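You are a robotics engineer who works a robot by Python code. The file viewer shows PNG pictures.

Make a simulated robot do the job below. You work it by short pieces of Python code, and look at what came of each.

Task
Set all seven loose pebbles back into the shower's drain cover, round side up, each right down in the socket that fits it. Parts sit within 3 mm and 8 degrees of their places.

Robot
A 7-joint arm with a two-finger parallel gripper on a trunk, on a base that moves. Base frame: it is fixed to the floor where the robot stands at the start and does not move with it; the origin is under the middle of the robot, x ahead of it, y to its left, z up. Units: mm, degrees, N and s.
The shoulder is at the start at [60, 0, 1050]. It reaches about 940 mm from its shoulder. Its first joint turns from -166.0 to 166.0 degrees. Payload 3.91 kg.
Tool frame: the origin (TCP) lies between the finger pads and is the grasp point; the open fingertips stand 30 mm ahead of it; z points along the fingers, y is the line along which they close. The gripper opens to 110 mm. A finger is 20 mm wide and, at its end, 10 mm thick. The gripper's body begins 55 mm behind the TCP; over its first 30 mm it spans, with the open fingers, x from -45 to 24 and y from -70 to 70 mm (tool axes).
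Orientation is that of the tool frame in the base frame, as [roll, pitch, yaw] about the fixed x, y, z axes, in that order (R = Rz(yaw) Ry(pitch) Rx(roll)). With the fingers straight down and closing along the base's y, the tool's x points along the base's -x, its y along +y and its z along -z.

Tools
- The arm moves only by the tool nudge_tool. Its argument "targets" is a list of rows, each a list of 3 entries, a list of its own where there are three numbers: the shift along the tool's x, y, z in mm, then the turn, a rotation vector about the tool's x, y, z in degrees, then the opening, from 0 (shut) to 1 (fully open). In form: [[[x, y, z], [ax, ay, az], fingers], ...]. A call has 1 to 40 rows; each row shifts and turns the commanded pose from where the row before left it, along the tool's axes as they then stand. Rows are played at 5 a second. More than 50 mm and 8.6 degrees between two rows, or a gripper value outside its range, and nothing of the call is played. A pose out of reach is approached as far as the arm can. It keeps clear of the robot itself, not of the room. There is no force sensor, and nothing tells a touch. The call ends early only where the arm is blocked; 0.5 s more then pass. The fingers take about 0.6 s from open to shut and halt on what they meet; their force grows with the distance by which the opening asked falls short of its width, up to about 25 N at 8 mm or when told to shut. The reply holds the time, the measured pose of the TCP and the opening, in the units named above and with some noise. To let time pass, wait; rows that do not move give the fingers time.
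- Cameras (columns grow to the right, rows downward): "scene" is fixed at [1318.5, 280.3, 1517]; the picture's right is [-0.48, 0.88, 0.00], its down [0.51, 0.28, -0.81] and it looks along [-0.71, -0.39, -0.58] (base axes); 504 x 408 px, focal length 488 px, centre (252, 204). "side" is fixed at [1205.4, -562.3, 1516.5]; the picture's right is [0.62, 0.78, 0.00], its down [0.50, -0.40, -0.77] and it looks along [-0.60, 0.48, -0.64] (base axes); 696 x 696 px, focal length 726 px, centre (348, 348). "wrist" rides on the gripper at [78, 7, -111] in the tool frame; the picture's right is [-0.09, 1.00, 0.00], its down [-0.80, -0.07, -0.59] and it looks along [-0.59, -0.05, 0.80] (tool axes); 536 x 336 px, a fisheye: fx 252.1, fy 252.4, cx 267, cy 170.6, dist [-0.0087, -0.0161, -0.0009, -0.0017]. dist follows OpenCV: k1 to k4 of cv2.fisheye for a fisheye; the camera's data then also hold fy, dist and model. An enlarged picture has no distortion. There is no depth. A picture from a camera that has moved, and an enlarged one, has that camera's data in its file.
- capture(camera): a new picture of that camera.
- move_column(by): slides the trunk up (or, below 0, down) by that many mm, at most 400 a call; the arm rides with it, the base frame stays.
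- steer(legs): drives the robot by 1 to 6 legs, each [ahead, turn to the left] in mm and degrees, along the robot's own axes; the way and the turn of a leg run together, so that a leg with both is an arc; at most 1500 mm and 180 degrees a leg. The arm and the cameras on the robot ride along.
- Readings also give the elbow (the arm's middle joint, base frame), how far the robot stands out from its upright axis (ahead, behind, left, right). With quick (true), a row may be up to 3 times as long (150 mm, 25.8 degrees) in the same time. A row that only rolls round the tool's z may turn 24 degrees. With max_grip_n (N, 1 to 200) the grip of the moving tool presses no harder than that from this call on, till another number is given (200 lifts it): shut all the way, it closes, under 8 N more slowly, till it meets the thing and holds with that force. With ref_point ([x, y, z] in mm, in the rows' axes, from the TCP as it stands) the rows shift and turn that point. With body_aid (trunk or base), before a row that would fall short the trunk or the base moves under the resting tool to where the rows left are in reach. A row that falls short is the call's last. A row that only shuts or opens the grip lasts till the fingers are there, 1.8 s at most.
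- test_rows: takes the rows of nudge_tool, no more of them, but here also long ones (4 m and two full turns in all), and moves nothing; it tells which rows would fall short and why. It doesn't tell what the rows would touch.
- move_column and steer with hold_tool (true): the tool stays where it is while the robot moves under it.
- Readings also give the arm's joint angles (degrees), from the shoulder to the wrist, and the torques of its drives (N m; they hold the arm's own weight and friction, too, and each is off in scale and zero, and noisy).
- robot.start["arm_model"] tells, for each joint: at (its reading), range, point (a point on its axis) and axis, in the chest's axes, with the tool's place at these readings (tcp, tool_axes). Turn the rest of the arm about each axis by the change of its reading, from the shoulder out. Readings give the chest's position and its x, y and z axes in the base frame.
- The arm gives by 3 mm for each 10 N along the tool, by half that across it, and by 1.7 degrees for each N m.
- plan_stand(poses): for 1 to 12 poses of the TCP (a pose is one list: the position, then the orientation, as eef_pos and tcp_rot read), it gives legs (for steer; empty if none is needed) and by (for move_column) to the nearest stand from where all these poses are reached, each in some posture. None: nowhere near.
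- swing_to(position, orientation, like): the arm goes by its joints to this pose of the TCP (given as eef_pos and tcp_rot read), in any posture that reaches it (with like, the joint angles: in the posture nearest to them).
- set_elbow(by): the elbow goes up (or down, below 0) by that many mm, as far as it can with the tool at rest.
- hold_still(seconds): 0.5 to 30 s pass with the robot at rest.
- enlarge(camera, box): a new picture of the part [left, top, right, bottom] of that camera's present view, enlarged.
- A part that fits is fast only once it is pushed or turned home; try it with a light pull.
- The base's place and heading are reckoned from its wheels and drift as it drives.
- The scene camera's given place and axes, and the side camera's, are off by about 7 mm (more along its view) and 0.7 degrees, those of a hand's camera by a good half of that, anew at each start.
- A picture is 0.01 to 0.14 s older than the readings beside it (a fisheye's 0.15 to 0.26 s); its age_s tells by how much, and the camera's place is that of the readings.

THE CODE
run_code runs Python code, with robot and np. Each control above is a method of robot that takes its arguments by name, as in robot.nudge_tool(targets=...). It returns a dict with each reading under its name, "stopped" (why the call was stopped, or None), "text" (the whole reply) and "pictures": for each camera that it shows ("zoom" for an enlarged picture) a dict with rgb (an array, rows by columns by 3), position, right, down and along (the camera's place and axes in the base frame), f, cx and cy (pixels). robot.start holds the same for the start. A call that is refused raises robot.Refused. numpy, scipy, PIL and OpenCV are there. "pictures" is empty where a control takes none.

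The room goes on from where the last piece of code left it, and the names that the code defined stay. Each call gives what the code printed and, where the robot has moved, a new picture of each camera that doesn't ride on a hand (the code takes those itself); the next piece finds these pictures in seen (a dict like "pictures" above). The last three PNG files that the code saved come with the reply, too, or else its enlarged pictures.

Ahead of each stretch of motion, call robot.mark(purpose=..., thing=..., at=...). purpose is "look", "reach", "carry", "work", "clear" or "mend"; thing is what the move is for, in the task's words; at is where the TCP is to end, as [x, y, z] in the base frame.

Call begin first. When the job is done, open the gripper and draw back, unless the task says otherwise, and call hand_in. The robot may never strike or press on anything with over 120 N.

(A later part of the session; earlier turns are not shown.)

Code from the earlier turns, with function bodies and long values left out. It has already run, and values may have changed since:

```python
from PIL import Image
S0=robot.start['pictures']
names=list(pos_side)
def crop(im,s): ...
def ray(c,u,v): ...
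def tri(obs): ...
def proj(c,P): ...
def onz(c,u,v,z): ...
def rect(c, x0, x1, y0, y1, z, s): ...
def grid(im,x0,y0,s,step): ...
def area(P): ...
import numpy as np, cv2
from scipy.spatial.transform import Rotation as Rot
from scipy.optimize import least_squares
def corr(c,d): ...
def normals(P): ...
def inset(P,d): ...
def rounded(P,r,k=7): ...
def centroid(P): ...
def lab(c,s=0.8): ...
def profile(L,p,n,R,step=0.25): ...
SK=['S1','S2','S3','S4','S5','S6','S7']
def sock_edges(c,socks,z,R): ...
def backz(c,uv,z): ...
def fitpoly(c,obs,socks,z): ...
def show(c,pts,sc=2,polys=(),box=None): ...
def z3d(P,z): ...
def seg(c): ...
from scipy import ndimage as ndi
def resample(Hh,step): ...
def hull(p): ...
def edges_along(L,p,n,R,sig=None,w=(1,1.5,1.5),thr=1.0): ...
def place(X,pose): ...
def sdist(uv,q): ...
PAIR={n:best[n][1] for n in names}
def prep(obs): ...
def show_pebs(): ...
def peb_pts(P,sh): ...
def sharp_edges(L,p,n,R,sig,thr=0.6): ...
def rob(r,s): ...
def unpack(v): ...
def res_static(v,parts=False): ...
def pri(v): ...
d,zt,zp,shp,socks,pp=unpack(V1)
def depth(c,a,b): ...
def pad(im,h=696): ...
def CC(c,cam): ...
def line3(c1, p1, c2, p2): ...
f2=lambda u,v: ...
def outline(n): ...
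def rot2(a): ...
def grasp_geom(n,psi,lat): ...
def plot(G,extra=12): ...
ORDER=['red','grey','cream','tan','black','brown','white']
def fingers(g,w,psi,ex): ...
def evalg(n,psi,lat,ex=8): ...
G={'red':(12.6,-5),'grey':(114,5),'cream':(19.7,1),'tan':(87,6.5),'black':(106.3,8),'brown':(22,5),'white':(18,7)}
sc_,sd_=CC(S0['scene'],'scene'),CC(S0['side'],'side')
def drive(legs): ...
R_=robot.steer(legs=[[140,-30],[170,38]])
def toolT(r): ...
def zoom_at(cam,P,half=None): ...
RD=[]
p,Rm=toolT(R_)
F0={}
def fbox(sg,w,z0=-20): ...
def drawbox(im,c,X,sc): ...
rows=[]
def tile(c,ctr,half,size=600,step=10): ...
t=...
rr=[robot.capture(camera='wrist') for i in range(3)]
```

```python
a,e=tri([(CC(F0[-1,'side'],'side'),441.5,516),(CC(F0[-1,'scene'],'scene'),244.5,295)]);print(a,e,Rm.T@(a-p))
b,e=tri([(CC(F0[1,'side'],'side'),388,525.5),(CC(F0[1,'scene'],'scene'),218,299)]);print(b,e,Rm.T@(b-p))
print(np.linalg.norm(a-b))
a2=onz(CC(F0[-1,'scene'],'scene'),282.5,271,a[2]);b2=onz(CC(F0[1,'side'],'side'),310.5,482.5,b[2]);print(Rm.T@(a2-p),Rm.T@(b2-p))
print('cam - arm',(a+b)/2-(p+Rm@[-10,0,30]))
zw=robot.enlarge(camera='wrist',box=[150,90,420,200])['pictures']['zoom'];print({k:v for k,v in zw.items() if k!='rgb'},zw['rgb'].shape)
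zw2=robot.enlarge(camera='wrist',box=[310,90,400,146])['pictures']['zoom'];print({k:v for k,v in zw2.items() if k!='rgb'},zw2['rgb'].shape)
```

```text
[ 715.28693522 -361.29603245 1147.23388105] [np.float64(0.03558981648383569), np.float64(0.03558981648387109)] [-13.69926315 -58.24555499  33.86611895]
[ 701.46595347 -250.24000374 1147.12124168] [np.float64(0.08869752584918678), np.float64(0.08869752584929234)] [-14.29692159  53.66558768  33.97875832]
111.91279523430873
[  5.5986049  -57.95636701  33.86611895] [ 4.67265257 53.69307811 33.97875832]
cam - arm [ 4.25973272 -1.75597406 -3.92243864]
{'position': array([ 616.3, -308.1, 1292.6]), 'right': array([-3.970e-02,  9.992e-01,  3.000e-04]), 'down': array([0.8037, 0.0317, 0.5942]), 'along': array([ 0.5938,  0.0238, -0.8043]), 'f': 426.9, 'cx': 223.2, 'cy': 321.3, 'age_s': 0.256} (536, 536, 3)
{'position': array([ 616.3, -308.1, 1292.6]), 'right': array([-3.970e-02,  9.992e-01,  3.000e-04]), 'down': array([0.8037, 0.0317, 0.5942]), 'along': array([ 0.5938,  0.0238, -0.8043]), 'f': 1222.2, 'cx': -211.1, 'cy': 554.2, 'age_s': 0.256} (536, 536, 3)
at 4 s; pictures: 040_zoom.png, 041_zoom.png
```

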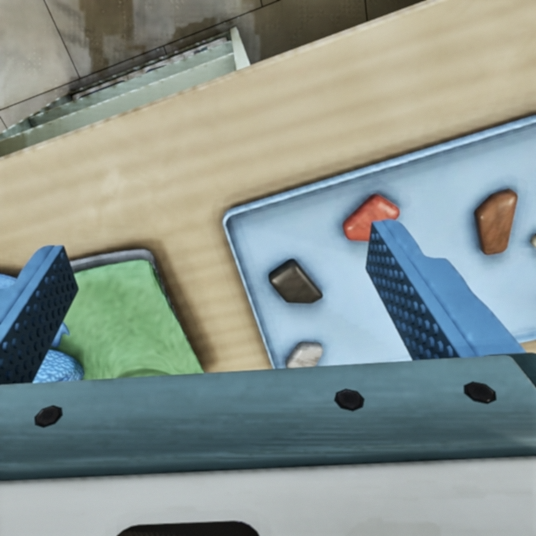

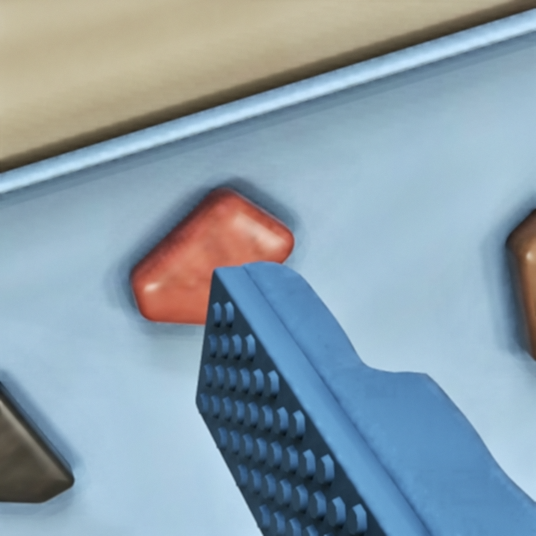

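```python
CAL=[dict(arm=p+Rm@[0,0,30],cam=p+Rm@[0,0,30]+(a+b)/2-(p+Rm@[-10,0,30])+Rm@[-0.4,0,0])]
print(CAL)
OFF=CAL[0]['cam']-CAL[0]['arm']
def Rpsi(psi):return Rot.from_euler('xyz',[180,0,psi+90],degrees=True).as_matrix()
def psi_of(R):return np.degrees(np.arctan2(R[1,1],R[0,1]))
CMD=dict(p=p.copy(),R=Rpsi(97.4),psi=97.4,w=110.0)
LAST=R_
def play(poses,**kw):
    # poses: list of (pos,R,width)
    global LAST
    rows=[];cp,cR=CMD['p'],CMD['R']
    for q,R,w in poses:
        rows.append([(cR.T@(q-cp)).round(3).tolist(),np.degrees(Rot.from_matrix(cR.T@R).as_rotvec()).round(3).tolist(),round(float(np.clip(w/110,0,1)),4)]);cp,cR=np.array(q,float),R
    if kw.pop('test',False):return robot.test_rows(targets=rows)
    r=robot.nudge_tool(targets=rows,**kw)
    CMD.update(p=cp,R=cR,w=poses[-1][2]);CMD['psi']+=(psi_of(cR)-CMD['psi']+180)%360-180
    LAST=r;mp,mR=toolT(r)
    print('rows',len(rows),'stopped',r['stopped'],'t',r['clock'],'pos',r['eef_pos'],'meas-cmd',(mp-cp).round(1),'rot err',np.degrees(Rot.from_matrix(mR@cR.T).as_rotvec()).round(2),'w',r['width'],'q',r['joint angles'],'chest',r['chest position'])
    return r
def ss(t):t=np.clip(t,0,1);return t*t*(3-2*t)
def path(goal,psi,w,ztop=None,up=0.0,down=0.0,vmax=42,rmax=8.4,wspan=(0.1,0.8),start=None,Rgoal=None):
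    p0,psi0,w0,R0=(CMD['p'],CMD['psi'],CMD['w'],CMD['R']) if start is None else start
    goal=np.array(goal,float)
    T0=Rot.from_matrix(R0@Rpsi(psi0).T).as_rotvec();T1=np.zeros(3) if Rgoal is None else Rot.from_matrix(Rgoal@Rpsi(psi).T).as_rotvec()
    def f(t):
        s=ss((t-up)/(1-up-down));q=p0+(goal-p0)*s
        if ztop is None:q[2]=p0[2]+(goal[2]-p0[2])*ss(t)
        else:q[2]=p0[2]+(ztop-p0[2])*ss(t/0.4)+(goal[2]-ztop)*ss((t-0.58)/0.42)
        sr=np.clip((t-up)/(1-up-down),0,1);sr=0.5*sr+0.5*ss(sr)
        return q,Rot.from_rotvec(T0+(T1-T0)*sr).as_matrix()@Rpsi(psi0+(psi-psi0)*sr),w0+(w-w0)*np.clip((t-wspan[0])/(wspan[1]-wspan[0]),0,1)
    for N in range(2,41):
        P=[f(i/N) for i in range(N+1)]
        if all(np.linalg.norm(P[i+1][0]-P[i][0])<=vmax and np.degrees(Rot.from_matrix(P[i][1].T@P[i+1][1]).magnitude())<=rmax for i in range(N)):return P[1:]
    raise Exception('too long')
PSI={'red':12.6+180,'grey':114,'cream':19.7+180,'tan':87,'black':106.3,'brown':22+180,'white':18+180}
def pick_pose(n):
    g,w,_,_=grasp_geom(n,*G[n]);a=(pp[n][3]+180)%360-180
    return np.r_[rot2(a)@g+pp[n][:2],zp],PSI[n]+a,w
for n in ORDER:print(n,pick_pose(n))
g,psi,w=pick_pose('red')
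goal=g-OFF+[0,0,36+30]
P=path(goal,psi,w+14,down=0.15);print(len(P),play(P,test=True)['text'])
robot.mark(purpose='reach',thing='red pebble',at=(g-OFF+[0,0,35.5]).round().tolist())
play(P);
```

```text
[{'arm': array([ 694.2, -305.3, 1151.1]), 'cam': array([ 698.85640118, -307.00445582, 1147.17756136])}]
red (array([ 798.21866279, -141.84376952,  859.29680549]), np.float64(56.827859500499784), np.float64(38.370961036673364))
grey (array([ 997.65889794, -189.52685711,  859.29680549]), np.float64(172.29236948315622), np.float64(47.29069064063255))
cream (array([811.83469933,  65.7540971 , 859.29680549]), np.float64(71.46984662572538), np.float64(48.995670408184594))
tan (array([866.01836686, 104.33182291, 859.29680549]), np.float64(181.33456148078267), np.float64(48.699360430167445))
black (array([ 881.2552738 , -206.04479109,  859.29680549]), np.float64(40.78236089801594), np.float64(62.97261234788394))
brown (array([800.04070583,  -7.48211374, 859.29680549]), np.float64(198.26004177134806), np.float64(70.16993713540388))
white (array([888.13803433, -50.80137913, 859.29680549]), np.float64(227.8316415579973), np.float64(50.4335236284073))
12 every row is in reach
rows 12 stopped None t 6.5 pos [794.2, -142.5, 928.0] meas-cmd [ 0.6 -2.4 -1.2] rot err [-0.14 -0.03 -0.23] w 52.1 q [25.7, 25.4, 9.8, 114.9, -6.7, 40.1, 28.9] chest [291.6, -69.0, 1049.8]
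at 7 s; pictures: scene, side
```

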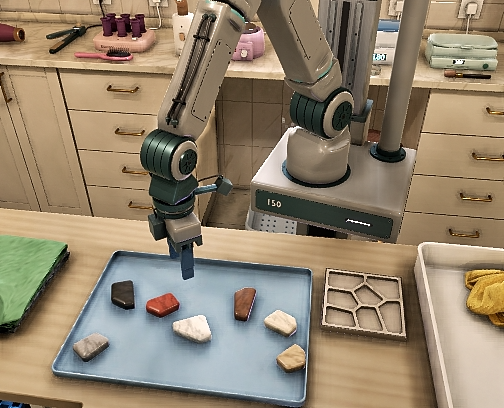

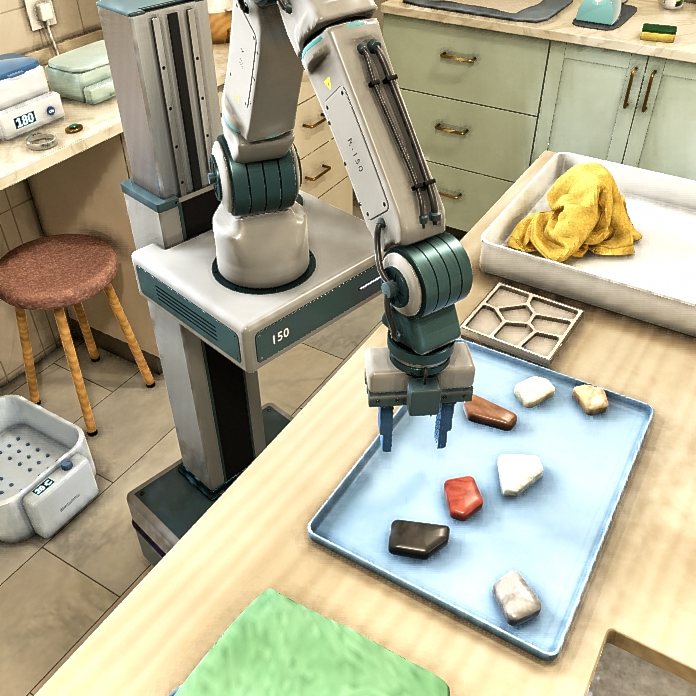

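```python
def model(n):
    P=socks[PAIR[n]];return peb_pts(P-centroid(P),shp[n])
p,Rm=toolT(LAST)
ZR={cam:zoom_at(cam,q) for cam,q in (('side',tri([(sd_,463,497),(sc_,162,305)])[0]),('scene',tri([(sd_,463,497),(sc_,162,305)])[0]))}
def sil_color(c,ctr_px,dark=None):
    k=seg(c);L=lab(c);m=k<0.09
    if dark:m|=L[...,0]<dark
    m=ndi.binary_opening(m,iterations=2);lb,_=ndi.label(m);m=lb==lb[int(ctr_px[1]),int(ctr_px[0])]
    yy,xx=np.nonzero(m);p_,nn=resample(hull(np.c_[xx,yy]+0.5),4);q,ok,gm=sharp_edges(L,p_,nn,5,4);return q[ok]
cc=[CC(ZR[cam],cam) for cam in ('side','scene')];q0=tri([(sd_,463,497),(sc_,162,305)])[0]
sl=[sil_color(c,proj(c,q0)) for c in cc];X=model('red')
f=lambda v:np.concatenate([sdist(proj(c,place(X,[v[0],v[1],zp,v[2]])),s)*950/c['f'] for c,s in zip(cc,sl)])
out=[]
for a in range(0,360,45):
    r=least_squares(f,[*q0[:2],a],loss='soft_l1',f_scale=0.2);out.append((round(float(np.mean(np.abs(r.fun))),3),r.x.round(2).tolist()))
out.sort();print(out[:4],'was',pp['red'])
red_old=pp['red'];v=out[0][1];pp['red']=[v[0],v[1],zp,v[2]]
def refit(n,cs,pose,free=(0,1,3),R=(6,3),masks=None,prior=None):
    X=model(n);pose=np.array(pose,float);Ls=[lab(c,0.7) for c in cs];free=list(free)
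    for Rr in R:
        S=[]
        for i,(c,L) in enumerate(zip(cs,Ls)):
            p_,nn=resample(hull(proj(c,place(X,pose))),3);k=c['f']/np.linalg.norm(c['position']-pose[:3])/4
            q,ok,gm=sharp_edges(L,p_,nn,np.ceil(Rr*max(k,0.8)),Rr*max(k,0.8)*0.8)
            ok&=(q[:,0]>3)&(q[:,1]>3)&(q[:,0]<L.shape[1]-3)&(q[:,1]<L.shape[0]-3)
            if masks is not None:
                for Hh in masks[i]:ok&=sdist(Hh,q)>3
            S.append(q[ok])
        def f(v,parts=False):
            ps=pose.copy();ps[free]=v
            r=[sdist(proj(c,place(X,ps)),s)*np.linalg.norm(c['position']-pose[:3])/c['f'] for c,s in zip(cs,S)]
            return r if parts else np.concatenate(r)
        r=least_squares(f,pose[free],loss='soft_l1',f_scale=0.2);r=least_squares(f,r.x,loss='cauchy',f_scale=0.15);pose[free]=r.x
    return pose,S,[(len(x),round(float(np.median(np.abs(x))),2) if len(x) else None) for x in f(r.x,True)]
ims=[]
for n in names:
    cs=[CC(zoom_at(cam,np.array(pp[n][:3])+[0,0,7]),cam) for cam in ('side','scene')]
    ps,S,e=refit(n,cs,pp[n]);print(n,(ps-pp[n]).round(2),e)
    ims.append(np.vstack([crop(show(c,s,1,[hull(proj(c,place(model(n),ps)))]),204) for c,s in zip(cs,S)]))
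Image.fromarray(np.hstack(ims[:4])).save('m1.png')
F1={cam:zoom_at(cam,p+OFF+Rm@[0,0,25]) for cam in ('side','scene')}
t=[]
for cam,h in (('side',70),('scene',50)):
    t.append(np.hstack([tile(F1[cam],proj(CC(F1[cam],cam),p+OFF+Rm@[0,sg*30,27]),h)[0] for sg in (-1,1)]))
Image.fromarray(np.vstack(t)).save('m2.png')
c=CC(zoom_at('side',np.array([695,170,zt]),66),'side')
Image.fromarray(show(c,[],1,[proj(c,z3d(rounded(socks[k],5)[0],zt)) for k in SK])).save('c1.png')
```

```text
[(1.065, [875.76, -134.56, 226.76]), (1.065, [875.76, -134.56, 226.76]), (1.065, [875.76, -134.56, 226.76]), (1.065, [875.76, -134.56, 226.76])] was [np.float64(802.0378664550383), np.float64(-145.13937303717415), np.float64(859.2968054870436), np.float64(224.2278595004998)]
black [0.05 0.04 0.   0.03] [(331, 0.05), (180, 0.16)]
red [ 0.26 -0.09  0.   -0.1 ] [(272, 0.06), (89, 0.25)]
brown [ 0.06 -0.    0.   -0.05] [(265, 0.08), (189, 0.14)]
white [0.07 0.   0.   0.02] [(294, 0.05), (215, 0.07)]
cream [ 0.04  0.03  0.   -0.06] [(224, 0.06), (184, 0.07)]
tan [ 0.03  0.02  0.   -0.06] [(213, 0.06), (183, 0.07)]
grey [ 0.06  0.02  0.   -0.02] [(314, 0.05), (193, 0.07)]
at 7 s; pictures: m1.png, m2.png, c1.png
```

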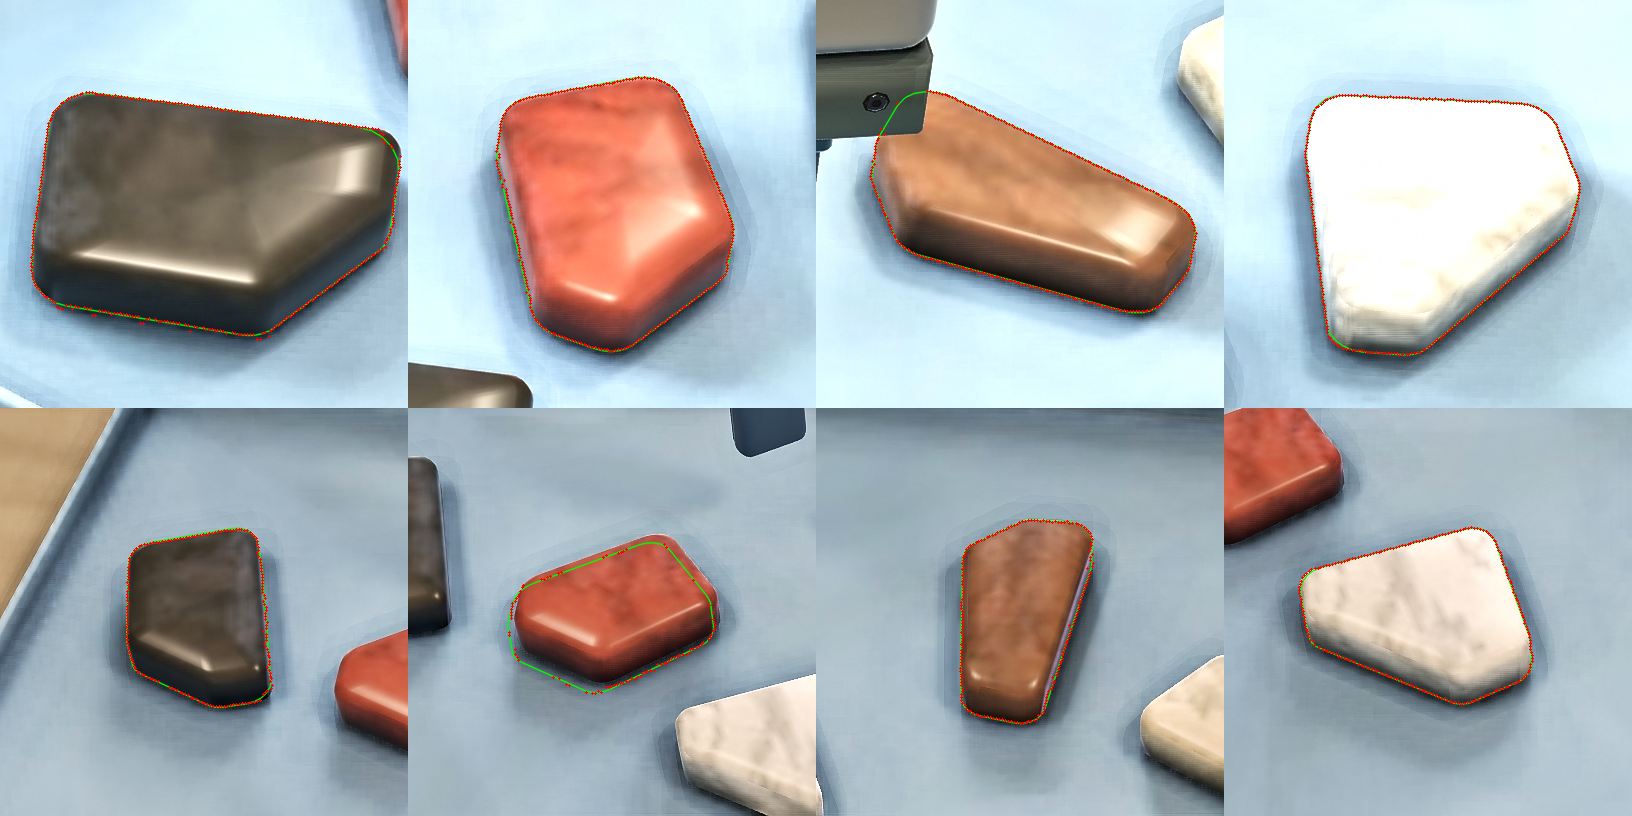

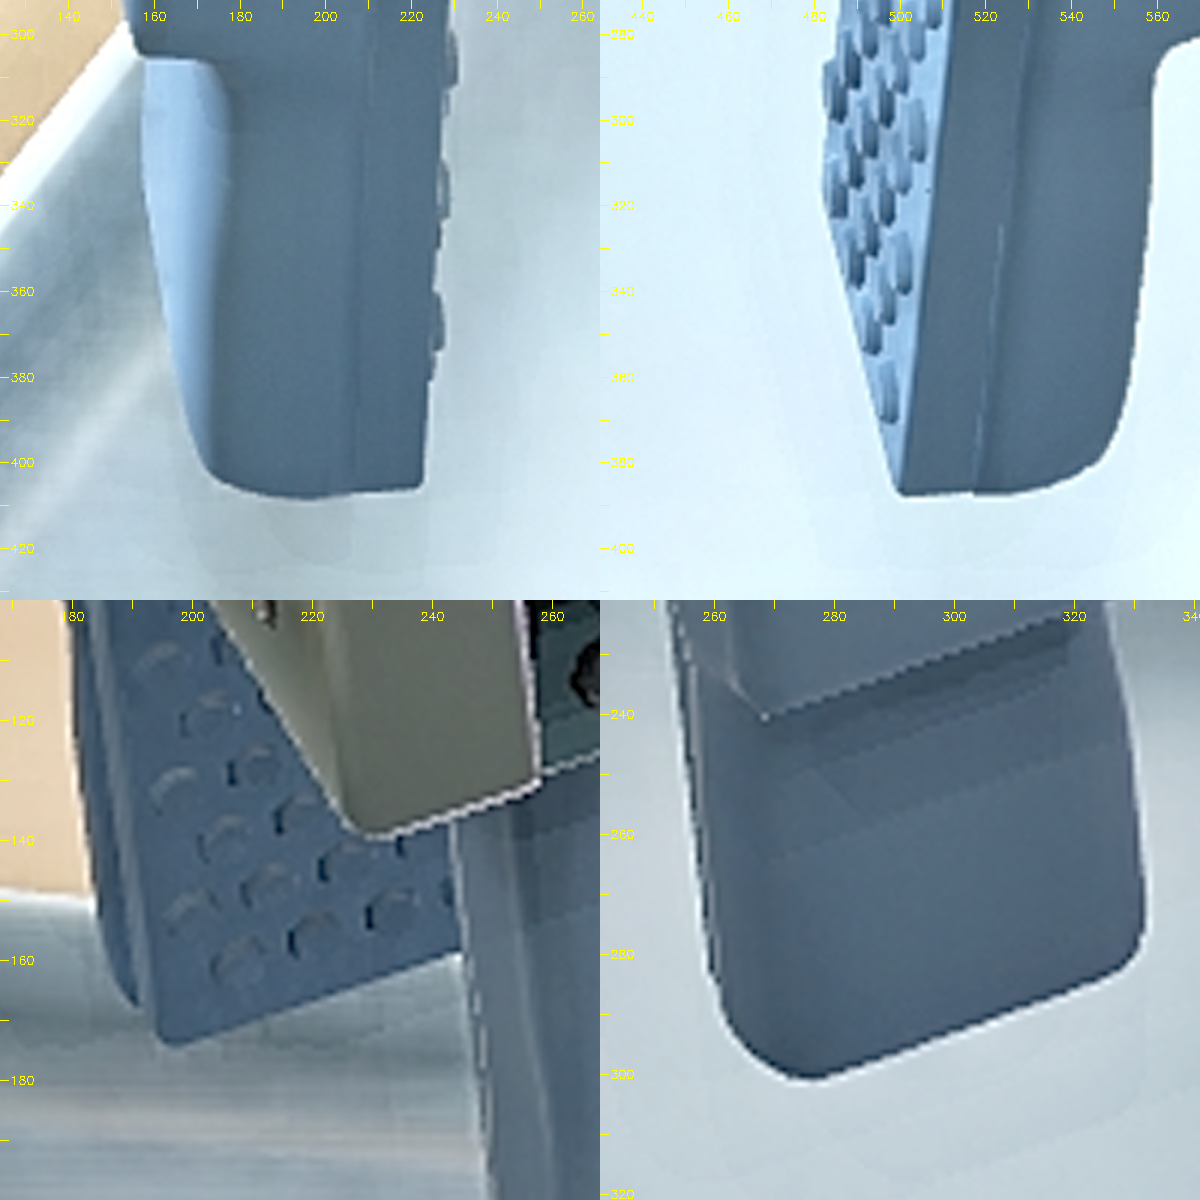

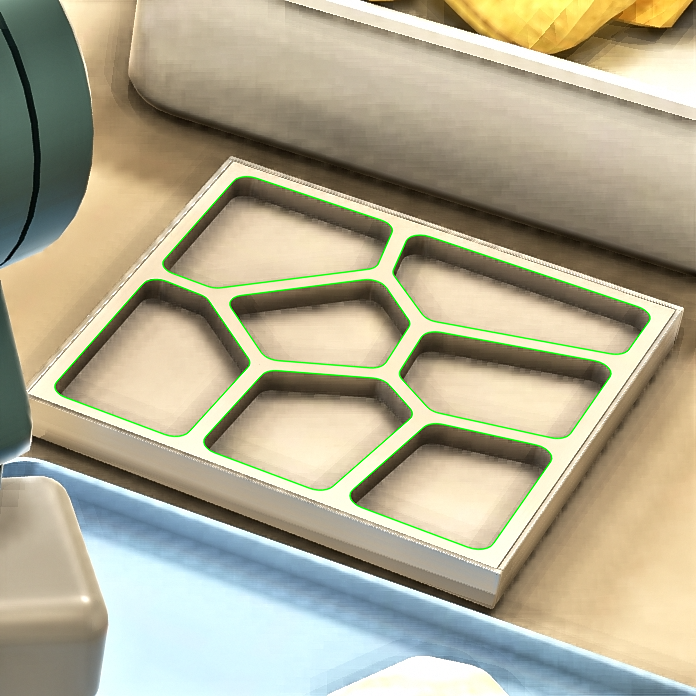

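```python
r1=robot.capture(camera='scene');r2=robot.capture(camera='side');print(r1['pictures']['scene']['age_s'],r2['pictures']['side']['age_s'])
cs=[CC(zoom_at(cam,np.array(pp['red'][:3])+[0,0,7]),cam) for cam in ('side','scene')]
print([c['age_s'] for c in cs])
sl=[sil_color(c,proj(c,np.array(pp['red'][:3])+[0,0,10])) for c in cs];X=model('red')
f=lambda v:np.concatenate([sdist(proj(c,place(X,v)),s)*950/c['f'] for c,s in zip(cs,sl)])
r=least_squares(f,list(pp['red'])+[0,0],loss='soft_l1',f_scale=0.2);print(r.x.round(2),np.median(np.abs(r.fun)))
r4=least_squares(f,list(pp['red']),loss='soft_l1',f_scale=0.2);print(r4.x.round(2),np.median(np.abs(r4.fun)))
for c,s in zip(cs,sl):
    rr=least_squares(lambda v:sdist(proj(c,place(X,[v[0],v[1],zp,v[2]])),s)*950/c['f'],np.array(pp['red'])[[0,1,3]],loss='soft_l1',f_scale=0.2);print(rr.x.round(2),np.median(np.abs(rr.fun)))
Image.fromarray(np.hstack([crop(show(c,s,2,[hull(proj(c,place(X,r.x)))]),400) for c,s in zip(cs,sl)])).save('m1.png')
Wn=robot.capture(camera='wrist')['pictures']['wrist'];Image.fromarray(Wn['rgb']).resize((1072,672),Image.BICUBIC).save('w.png')
a,e=tri([(CC(F1['side'],'side'),222.7,406.3),(CC(F1['scene'],'scene'),195.3,175.3)]);print(a,e,Rm.T@(a-p-OFF))
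b=onz(CC(F1['side'],'side'),499.8,388,a[2]);print(Rm.T@(b-p-OFF),np.linalg.norm(a-b))
```

```text
0.08 0.066
[0.066, 0.08]
[ 8.7680e+02 -1.3564e+02  8.6112e+02  2.2678e+02  3.8000e-01 -1.0900e+00] 0.28897340110407516
[ 876.66 -135.65  861.13  226.84] 0.28343591146314856
[ 876.05 -134.58  226.52] 0.11312374986046099
[ 872.24 -135.18  226.48] 0.10755768741739148
[ 792.82511625 -171.03246938  894.7124473 ] [np.float64(0.08166356206340537), np.float64(0.08166356206360406)] [ -9.68183282 -25.66609548  29.42689738]
[-9.77779572 28.15856893 29.33312301] 53.82483164808542
at 7 s; pictures: m1.png, w.png
```

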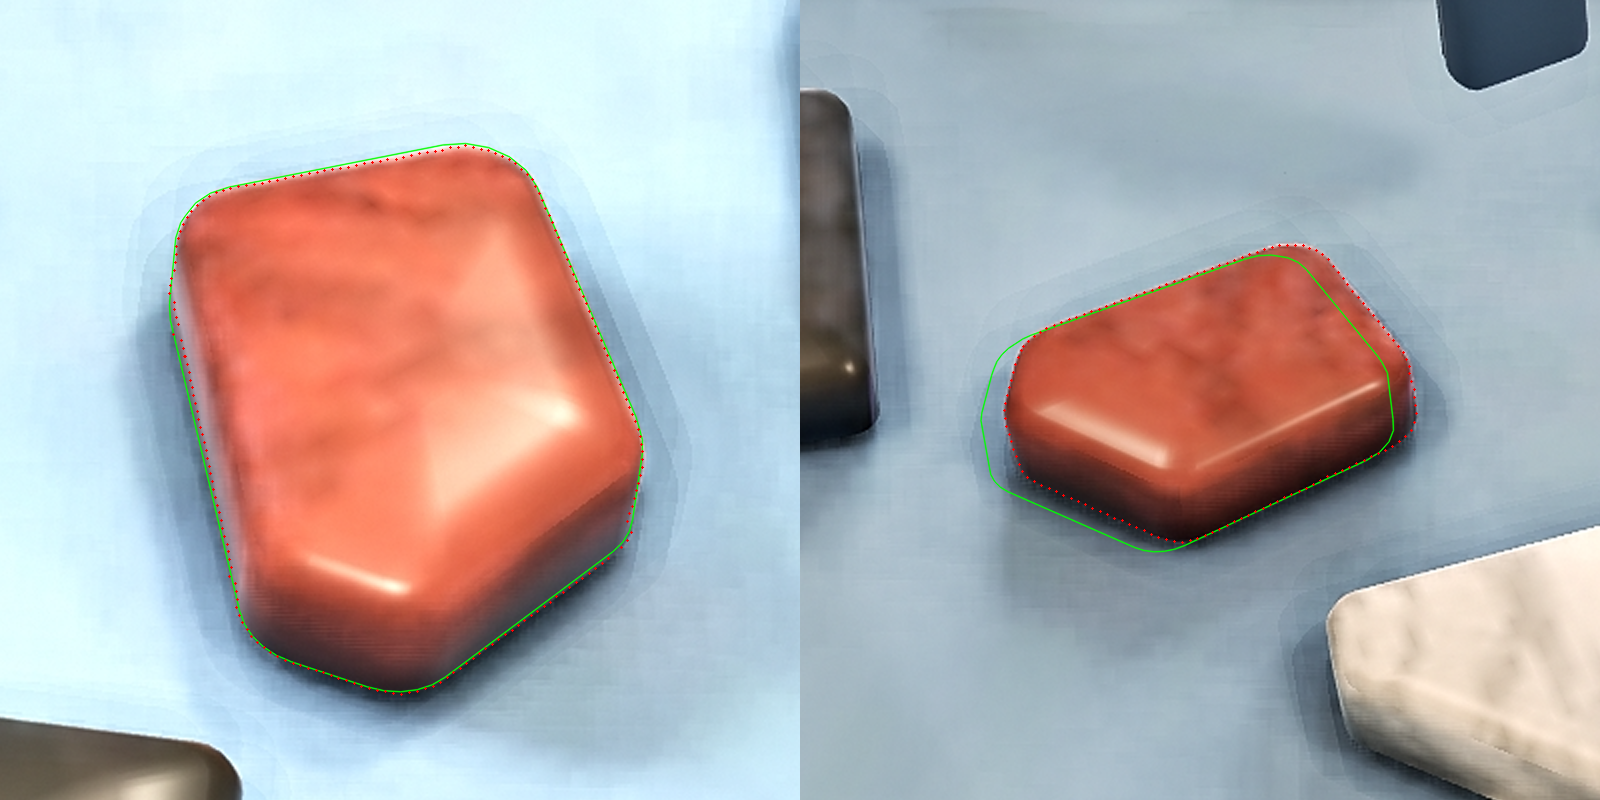

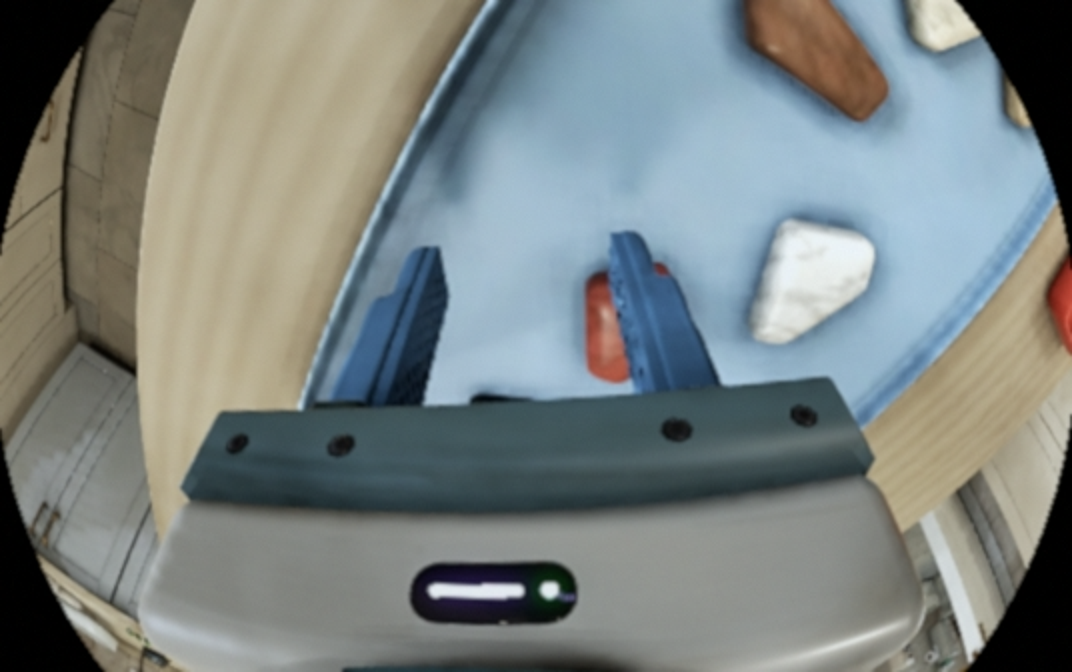

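```python
LAST=robot.hold_still(seconds=0.5);print(LAST['text'])
def locate_color(n,guess):
    cs=[CC(zoom_at(cam,np.array(guess[:3])+[0,0,7]),cam) for cam in ('side','scene')]
    sl=[sil_color(c,proj(c,np.array(guess[:3])+[0,0,10])) for c in cs];X=model(n)
    f=lambda v:np.concatenate([sdist(proj(c,place(X,v)),s)*950/c['f'] for c,s in zip(cs,sl)])
    r=least_squares(f,list(guess),loss='soft_l1',f_scale=0.2)
    ps,S,e=refit(n,cs,r.x,free=(0,1,2,3));print(n,ps.round(2),e)
    Image.fromarray(np.hstack([crop(show(c,s,1,[hull(proj(c,place(X,ps)))]),200) for c,s in zip(cs,S)])).save('m1.png')
    return ps
im=robot.capture(camera='side')['pictures']['side']['rgb'].astype(int)
m=(im[...,0]>150)&(im[...,0]-im[...,1]>70)&(im[...,0]-im[...,2]>80);m[:430]=0;m[:,:340]=0;m[:,600:]=0
yy,xx=np.nonzero(m);gq=onz(sd_,xx.mean(),yy.mean(),zp+10);print(gq)
ps=locate_color('red',[gq[0],gq[1],zp,227])
```

```text
clock: 7.1
eef_pos: [794.3, -142.4, 928.2]
tcp_rot: [-179.7, 0.0, 146.7]
width: 52.1
joint angles: [25.7, 25.4, 9.8, 114.9, -6.7, 40.1, 28.8]
joint torques: [0.34, -16.87, 1.76, -6.66, 0.16, -0.02, 0.21]
elbow: [542.7, -119.4, 1377.6]
trunk travel left (down, up): [-495.0, 115.0]
robot x, y, heading: [286.6, -65.3, 7.1]
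stands out: [543.0, 252.0, 258.0, 258.0]
chest position: [291.7, -69.0, 1049.8]
chest axes: [[0.992, 0.1264, 0.0], [-0.1264, 0.992, 0.0], [0.0, 0.0, 1.0]]
[ 891.40316291 -132.90188811  869.29680549]
red [ 893.02 -132.33  859.28  226.65] [(276, 0.08), (188, 0.08)]
at 7 s; pictures: scene, side, m1.png
```

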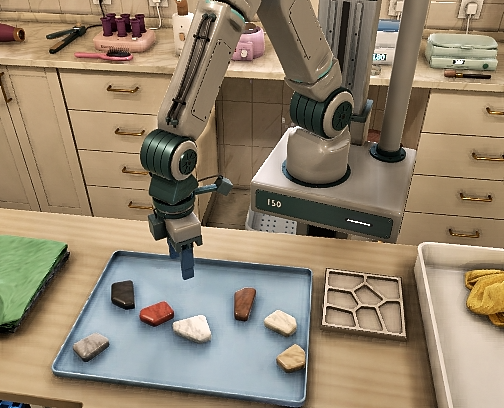

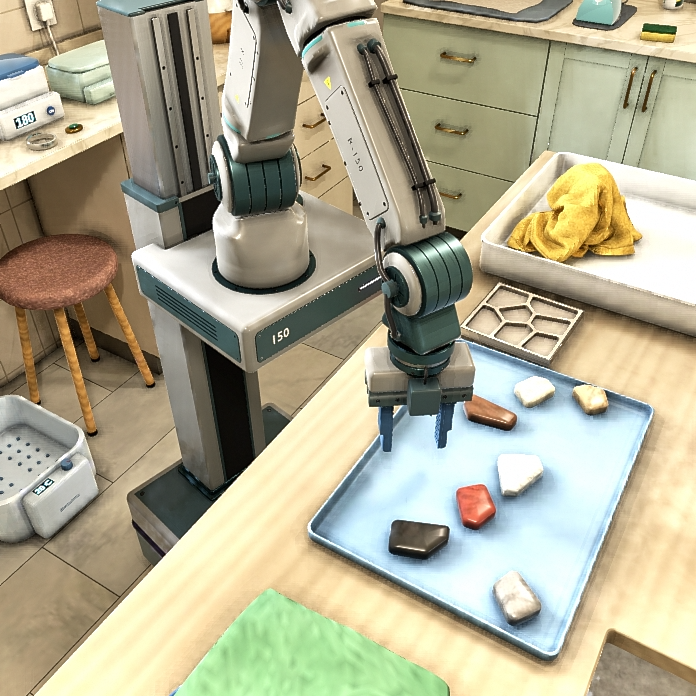

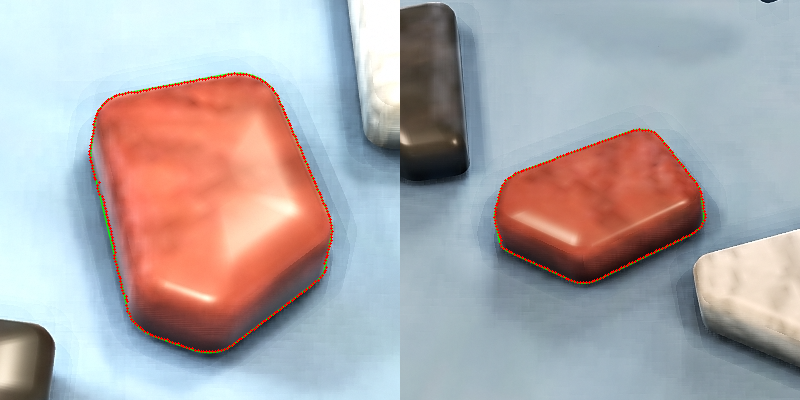

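```python
pp['red']=[ps[0],ps[1],zp,ps[3]]
def tip_pts(sg,w,fs):
    px,y0,bx,y1,r=fs
    pts=[[x,y,z] for x in(-px,px) for y in (y0,y0+3.5) for z in (30,12)]
    for sx in(-1,1):
        for a in np.radians([0,30,60,90]):
            pts.append([sx*(bx-r+r*np.cos(a)),y1-r+r*np.sin(a)+0.4,12])
            for b in np.radians([0,30,60,90]):
                pts.append([sx*(bx-r+r*np.cos(a)*np.cos(b)),y1-r+r*np.sin(a)*np.cos(b),30-r+r*np.sin(b)])
        pts.append([sx*bx,y0+3.5,12])
    P=np.array(pts,float);P[:,1]=(P[:,1]+w/2)*sg;return P
FS=np.array([9.6,0.85,10,11,3.0])
def tip_edges(c,sg,w,tp,tR,R,others=()):
    X=tip_pts(sg,w,FS)@tR.T+tp;uv=proj(c,X);p_,nn=resample(hull(uv),3)
    low=hull(proj(c,tip_pts(sg,w,FS).clip([-99,-99,22],[99,99,99])@tR.T+tp));top=hull(proj(c,tip_pts(sg,w,FS).clip([-99,-99,0],[99,99,13])@tR.T+tp))
    keep=(sdist(low,p_)<1)&(sdist(top,p_)>2)
    q,ok,gm=sharp_edges(lab(c,0.7),p_,nn,R,R*0.8,thr=1.0);ok&=keep&(q.min(1)>3)&(q[:,0]<c['rgb'].shape[1]-3)&(q[:,1]<c['rgb'].shape[0]-3)
    for Hh in others:ok&=sdist(Hh,q)>4
    return q[ok]
def hand_hulls(c,w,tp,tR,pad=0.7):
    out=[]
    for sg in (1,-1):
        for (z0,z1,t) in ((8,30,11.2),(-60,8,16)):
            B=np.array([[x,sg*(w/2+y),z] for x in(-10-pad,10+pad) for y in (-pad,t+pad) for z in (z0,z1+pad)]);out.append(hull(proj(c,B@tR.T+tp)))
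    if 'wrist' not in c:
      for (x0,x1,y,z0,z1) in ((-24,24,72,-110,-53),(-47,0,24,-110,-53)):
        B=np.array([[x,yy,z] for x in(x0,x1) for yy in (-y,y) for z in (z0,z1)]);out.append(hull(proj(c,B@tR.T+tp)))
    return out
def fit_tips(cs,w,tp,tR,extra=None,Rs=(7,3)):
    # cs: list of cameras; returns the TCP in the cameras' frame
    tp=np.array(tp,float)
    for R in Rs:
        S=[]
        for i,c in enumerate(cs):
            hh=hand_hulls(c,w,tp,tR);near=1 if (c['position']-tp)@tR[:,1]>0 else -1
            for sg in (1,-1):
                oth=hh[4:]+([] if sg==near else (hh[0:2] if near==1 else hh[2:4]))+([] if (extra is None or sg==near) else [extra[i]])
                S.append((c,sg,tip_edges(c,sg,w,tp,tR,R,oth)))
        f=lambda v:np.concatenate([sdist(proj(c,tip_pts(sg,w+v[3],FS)@tR.T+v[:3]),q)*np.linalg.norm(c['position']-tp)/c['f'] for c,sg,q in S if len(q)])
        r=least_squares(f,[*tp,0],loss='soft_l1',f_scale=0.15);tp=r.x[:3]
    return tp,r.x[3],S,round(float(np.median(np.abs(r.fun))),2)
p,Rm=toolT(LAST)
F1={cam:zoom_at(cam,p+OFF+Rm@[0,0,25]) for cam in ('side','scene')}
p0,R0=toolT(R_)
data=[([CC(F0[sg,cam],cam) for sg in(1,-1) for cam in('side','scene')],109.9,p0,R0),([CC(F1[cam],cam) for cam in('side','scene')],52.1,p,Rm)]
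for it in range(2):
    fits=[fit_tips(cs,w,q+OFF,R) for cs,w,q,R in data]
    def f(v):
        return np.concatenate([sdist(proj(c,tip_pts(sg,dt[1],v[:5])@dt[3].T+v[5+3*i:8+3*i]),q)*np.linalg.norm(c['position']-ft[0])/c['f'] for i,(ft,dt) in enumerate(zip(fits,data)) for c,sg,q in ft[2] if len(q)])
    r=least_squares(f,np.r_[FS,fits[0][0],fits[1][0]],loss='soft_l1',f_scale=0.15);FS=r.x[:5]
    print(FS.round(2),(r.x[5:8]-p0).round(2),(r.x[8:]-p).round(2),np.median(np.abs(r.fun)))
ft=fit_tips(data[1][0],52.1,p+OFF,Rm);print(ft[0]-p,ft[1],ft[3])
Image.fromarray(np.hstack([pad(show(c,np.vstack([q for c2,sg,q in ft[2] if c2 is c]),2,[hull(proj(c,tip_pts(sg,52.1,FS)@Rm.T+ft[0])) for sg in(1,-1)],box=[100,60,600,460] if i==0 else [100,0,450,400]),800) for i,c in enumerate(data[1][0])])).save('m1.png')
CAL=[dict(arm=p0,cam=r.x[5:8]),dict(arm=p,cam=ft[0])]
def pick_clear(n,ex):
    g,w,_,_=grasp_geom(n,*G[n]);out={}
    for o in ORDER[ORDER.index(n)+1:]:
        Q=outline(o)@rot2(pp[o][3]).T+pp[o][:2]
        x=min(sdist(Q,resample(hull(F@rot2(pp[n][3]).T+pp[n][:2]),1)[0]).min() for F in fingers(g,w,G[n][0],ex+2))
        if x<25:out[o]=round(float(x),1)
    return out
print(pick_clear('red',12))
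```

```text
[ 9.65  0.94  9.98 11.31  2.44] [ 4.58 -1.57 -4.05] [ 5.5  -0.75 -3.61] 0.10161225168056005
[ 9.63  0.93 10.12 11.36  2.44] [ 4.57 -1.59 -4.02] [ 5.47 -0.72 -3.55] 0.11990879817214187
[ 5.47852554 -0.71178467 -3.57205472] -0.12202847276102093 0.11
{'black': 21.2, 'white': 0.1}
at 7 s; pictures: m1.png
```

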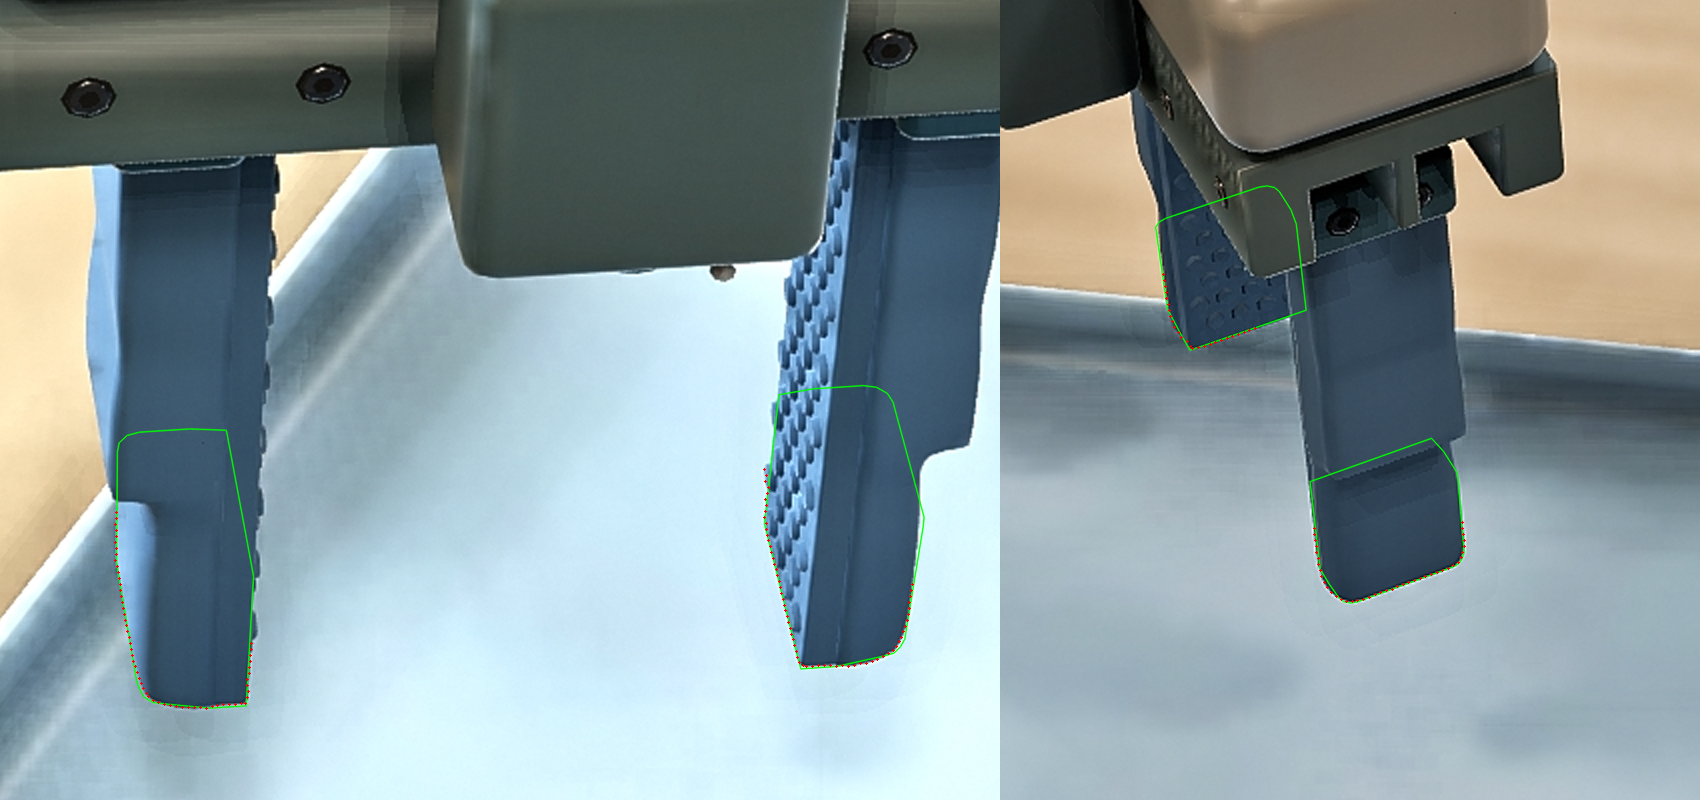

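```python
for psi_ in (9.5,12.6,15.7):
  for lat in (-5,-2,0,2,4,6):
    G['red']=(psi_,lat);print(psi_,lat,evalg('red',psi_,lat),pick_clear('red',8))
```

```text
9.5 -5 {'w': 38.4, 'ct': (4.9, 4.9), 'fa': 6, 'off': 4.9, 'rim': 226.2, 'nb': {}} {'black': 23.7, 'white': 1.9}
9.5 -2 {'w': 38.8, 'ct': (7.9, 7.9), 'fa': 6, 'off': 7.9, 'rim': 228.5, 'nb': {}} {'black': 20.8, 'white': 3.8}
9.5 0 {'w': 38.9, 'ct': (9.8, 9.9), 'fa': 2, 'off': 9.9, 'rim': 230.0, 'nb': {}} {'black': 19.0, 'white': 5.4}
9.5 2 {'w': 38.9, 'ct': (9.8, 11.9), 'fa': 5, 'off': 10.9, 'rim': 231.6, 'nb': {}} {'black': 17.1, 'white': 7.1}
9.5 4 {'w': 38.9, 'ct': (9.8, 13.9), 'fa': 8, 'off': 12.0, 'rim': 233.2, 'nb': {}} {'black': 15.2, 'white': 8.9}
9.5 6 {'w': 38.9, 'ct': (9.8, 15.9), 'fa': 11, 'off': 12.9, 'rim': 234.9, 'nb': {}} {'black': 13.4, 'white': 10.7}
12.6 -5 {'w': 38.4, 'ct': (5.0, 5.0), 'fa': 3, 'off': 5.0, 'rim': 225.4, 'nb': {}} {'black': 22.0, 'white': 2.0}
12.6 -2 {'w': 38.7, 'ct': (8.0, 7.9), 'fa': 3, 'off': 8.0, 'rim': 227.7, 'nb': {}} {'black': 19.2, 'white': 3.3}
12.6 0 {'w': 38.9, 'ct': (9.9, 9.9), 'fa': 3, 'off': 9.9, 'rim': 229.2, 'nb': {}} {'black': 17.3, 'white': 4.5}
12.6 2 {'w': 39.0, 'ct': (10.2, 11.9), 'fa': 6, 'off': 11.1, 'rim': 230.7, 'nb': {}} {'black': 15.4, 'white': 6.0}
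12.6 4 {'w': 39.1, 'ct': (10.2, 13.9), 'fa': 9, 'off': 12.1, 'rim': 232.3, 'nb': {}} {'black': 13.6, 'white': 7.7}
12.6 6 {'w': 39.3, 'ct': (10.2, 15.9), 'fa': 11, 'off': 13.0, 'rim': 233.8, 'nb': {}} {'black': 11.9, 'white': 9.4}
15.7 -5 {'w': 38.4, 'ct': (-15.0, 4.9), 'fa': 34, 'off': 4.3, 'rim': 224.8, 'nb': {}} {'black': 20.3, 'white': 2.7}
15.7 -2 {'w': 38.8, 'ct': (-12.0, 7.9), 'fa': 33, 'off': 1.7, 'rim': 227.0, 'nb': {}} {'black': 17.5, 'white': 3.3}
15.7 0 {'w': 39.0, 'ct': (-10.0, 9.9), 'fa': 33, 'off': 0.0, 'rim': 228.5, 'nb': {}} {'black': 15.6, 'white': 4.2}
15.7 2 {'w': 39.2, 'ct': (-8.0, 11.9), 'fa': 33, 'off': 1.7, 'rim': 230.0, 'nb': {}} {'black': 13.7, 'white': 5.4}
15.7 4 {'w': 39.4, 'ct': (-6.0, 13.9), 'fa': 33, 'off': 3.5, 'rim': 231.5, 'nb': {}} {'black': 12.0, 'white': 6.7}
15.7 6 {'w': 39.6, 'ct': (-4.0, 15.9), 'fa': 32, 'off': 5.2, 'rim': 233.0, 'nb': {}} {'black': 10.4, 'white': 8.2}
at 7 s; pictures: none, as the robot has not moved
```

```python
G['red']=(12.6,0)
OFF=CAL[1]['cam']-CAL[1]['arm']
def sync(r=None):
    q,R=toolT(r or LAST);CMD['p']=q;CMD['R']=R;CMD['psi']+=(psi_of(R)-CMD['psi']+180)%360-180
sync()
g,psi,w=pick_pose('red');print(g,psi,w)
robot.mark(purpose='reach',thing='red pebble',at=(g-OFF+[0,0,36]).round().tolist())
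P=path(g-OFF+[0,0,30+21],psi,w+9,ztop=CMD['p'][2],vmax=28,down=0.1)
play(P)
def look(n=None,wrist=False):
    p,Rm=toolT(LAST)
    cs=[CC(zoom_at(cam,p+OFF+Rm@[0,0,32]),cam) for cam in('side','scene')]
    return cs
def check_pick(n):
    global OFF
    p,Rm=toolT(LAST);cs=look();w=LAST['width']
    masks=[hand_hulls(c,w,p+OFF,Rm,1.5) for c in cs]
    ps,S,e=refit(n,cs,pp[n],masks=masks);print(n,'moved',(ps-pp[n]).round(2),e)
    ft=fit_tips(cs,w,p+OFF,Rm);print('offset',(ft[0]-p).round(2),round(ft[1],2),ft[3])
    g,psi,w0=pick_pose(n);print('tips - grasp point',(ft[0]+Rm@[0,0,30]-g).round(2),'dpsi',round((psi_of(Rm)-psi+180)%360-180,2))
    Image.fromarray(np.hstack([pad(show(c,np.vstack([s]+[q for c2,sg,q in ft[2] if c2 is c]),sc,[hull(proj(c,place(model(n),ps)))]),1044) for c,s,sc in zip(cs,S,(1.5,2))])).save('m1.png')
    return ft,ps
ft,ps=check_pick('red')
```

```text
[ 893.35629344 -131.76191368  859.29680549] 59.24893866980514 38.92262829335478
rows 6 stopped None t 8.8 pos [887.3, -131.6, 916.0] meas-cmd [-0.6 -0.5  2.1] rot err [ 0.48 -0.17 -0.15] w 48.3 q [23.3, 37.3, 11.7, 96.3, -9.0, 47.2, 30.3] chest [291.7, -68.9, 1049.9]
red moved [-0.    0.03  0.   -0.04] [(227, 0.1), (111, 0.07)]
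offset [ 5.72 -0.45 -5.36] -0.33 0.09
tips - grasp point [-0.24 -0.04 21.35] dpsi -0.15
at 9 s; pictures: scene, side
```

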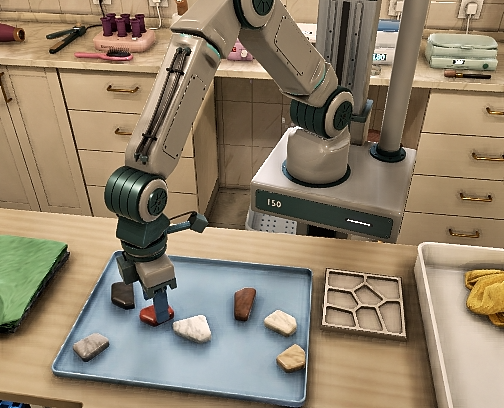

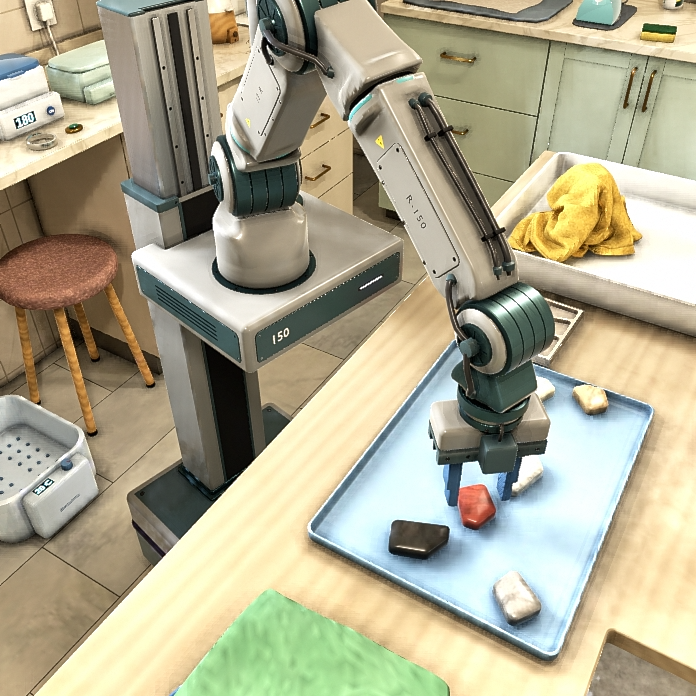

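```python
Wc=robot.capture(camera='wrist')['pictures']['wrist']
p,Rm=toolT(LAST);print(LAST['text']);print(Rm.T@(Wc['position']-p),Wc['age_s'],[np.round(Rm.T@Wc[k],4) for k in('right','down','along')])
for r_,c_ in ((robot.start,S0['wrist']),(R_,rr[0]['pictures']['wrist'] if isinstance(rr,list) else zw)):
    q,R=toolT(r_);print(R.T@(c_['position']-q),[np.round(R.T@c_[k],4) for k in('right','down','along')])
# forward kinematics from the joint readings
AM=robot.start['arm_model']
def fk(r):
    T=np.eye(4)
    for q,q0,pt,ax in zip(r['joint angles'],AM['at'],AM['point'],AM['axis']):
        R=Rot.from_rotvec(np.radians(q-q0)*np.array(ax)/np.linalg.norm(ax)).as_matrix();A=np.eye(4);A[:3,:3]=R;A[:3,3]=np.array(pt)-R@pt;T=T@A
    C=np.array(r['chest axes']).T
    return C@(T[:3,:3]@AM['tcp']+T[:3,3])+r['chest position']
print(fk(LAST)-p,fk(R_)-toolT(R_)[0])
zw=robot.enlarge(camera='wrist',box=[205,75,330,200])['pictures']['zoom']
Image.fromarray(zw['rgb']).resize((1072,1072),Image.BICUBIC).save('w.png')
Image.open('m1.png').resize((1539,783)).save('m2.png')
```

```text
clock: 8.8
eef_pos: [887.3, -131.6, 916.0]
tcp_rot: [179.5, -0.1, 149.1]
width: 48.3
joint angles: [23.3, 37.3, 11.7, 96.3, -9.0, 47.2, 30.3]
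joint torques: [0.57, -20.61, 2.44, -6.74, 0.17, -0.1, 0.19]
elbow: [599.9, -126.5, 1329.4]
joints allow a turn about the tool's z of: [190.0, -240.0]
trunk travel left (down, up): [-495.0, 115.0]
robot x, y, heading: [286.6, -65.3, 7.1]
stands out: [635.0, 252.0, 258.0, 258.0]
chest position: [291.7, -68.9, 1049.9]
chest axes: [[0.992, 0.1264, 0.0], [-0.1264, 0.992, -0.0001], [0.0, 0.0001, 1.0]]
[  79.29785768    7.93055073 -110.5967727 ] 0.244 [array([-8.92e-02,  9.96e-01, -1.00e-04]), array([-0.8003, -0.0717, -0.5952]), array([-0.5929, -0.053 ,  0.8035])]
[  78.3    8.3 -110.8] [array([-8.680e-02,  9.962e-01, -7.000e-04]), array([-0.8015, -0.0702, -0.5939]), array([-0.5917, -0.051 ,  0.8046])]
[  77.61181122    7.25649772 -111.5       ] [array([-8.93e-02,  9.96e-01, -3.00e-04]), array([-0.8011, -0.0721, -0.5942]), array([-0.5919, -0.0529,  0.8043])]
[-0.9108202   0.4781201  -0.73640065] [-0.48950161 -1.77008345 -0.93624865]
at 9 s; pictures: w.png, m2.png
```

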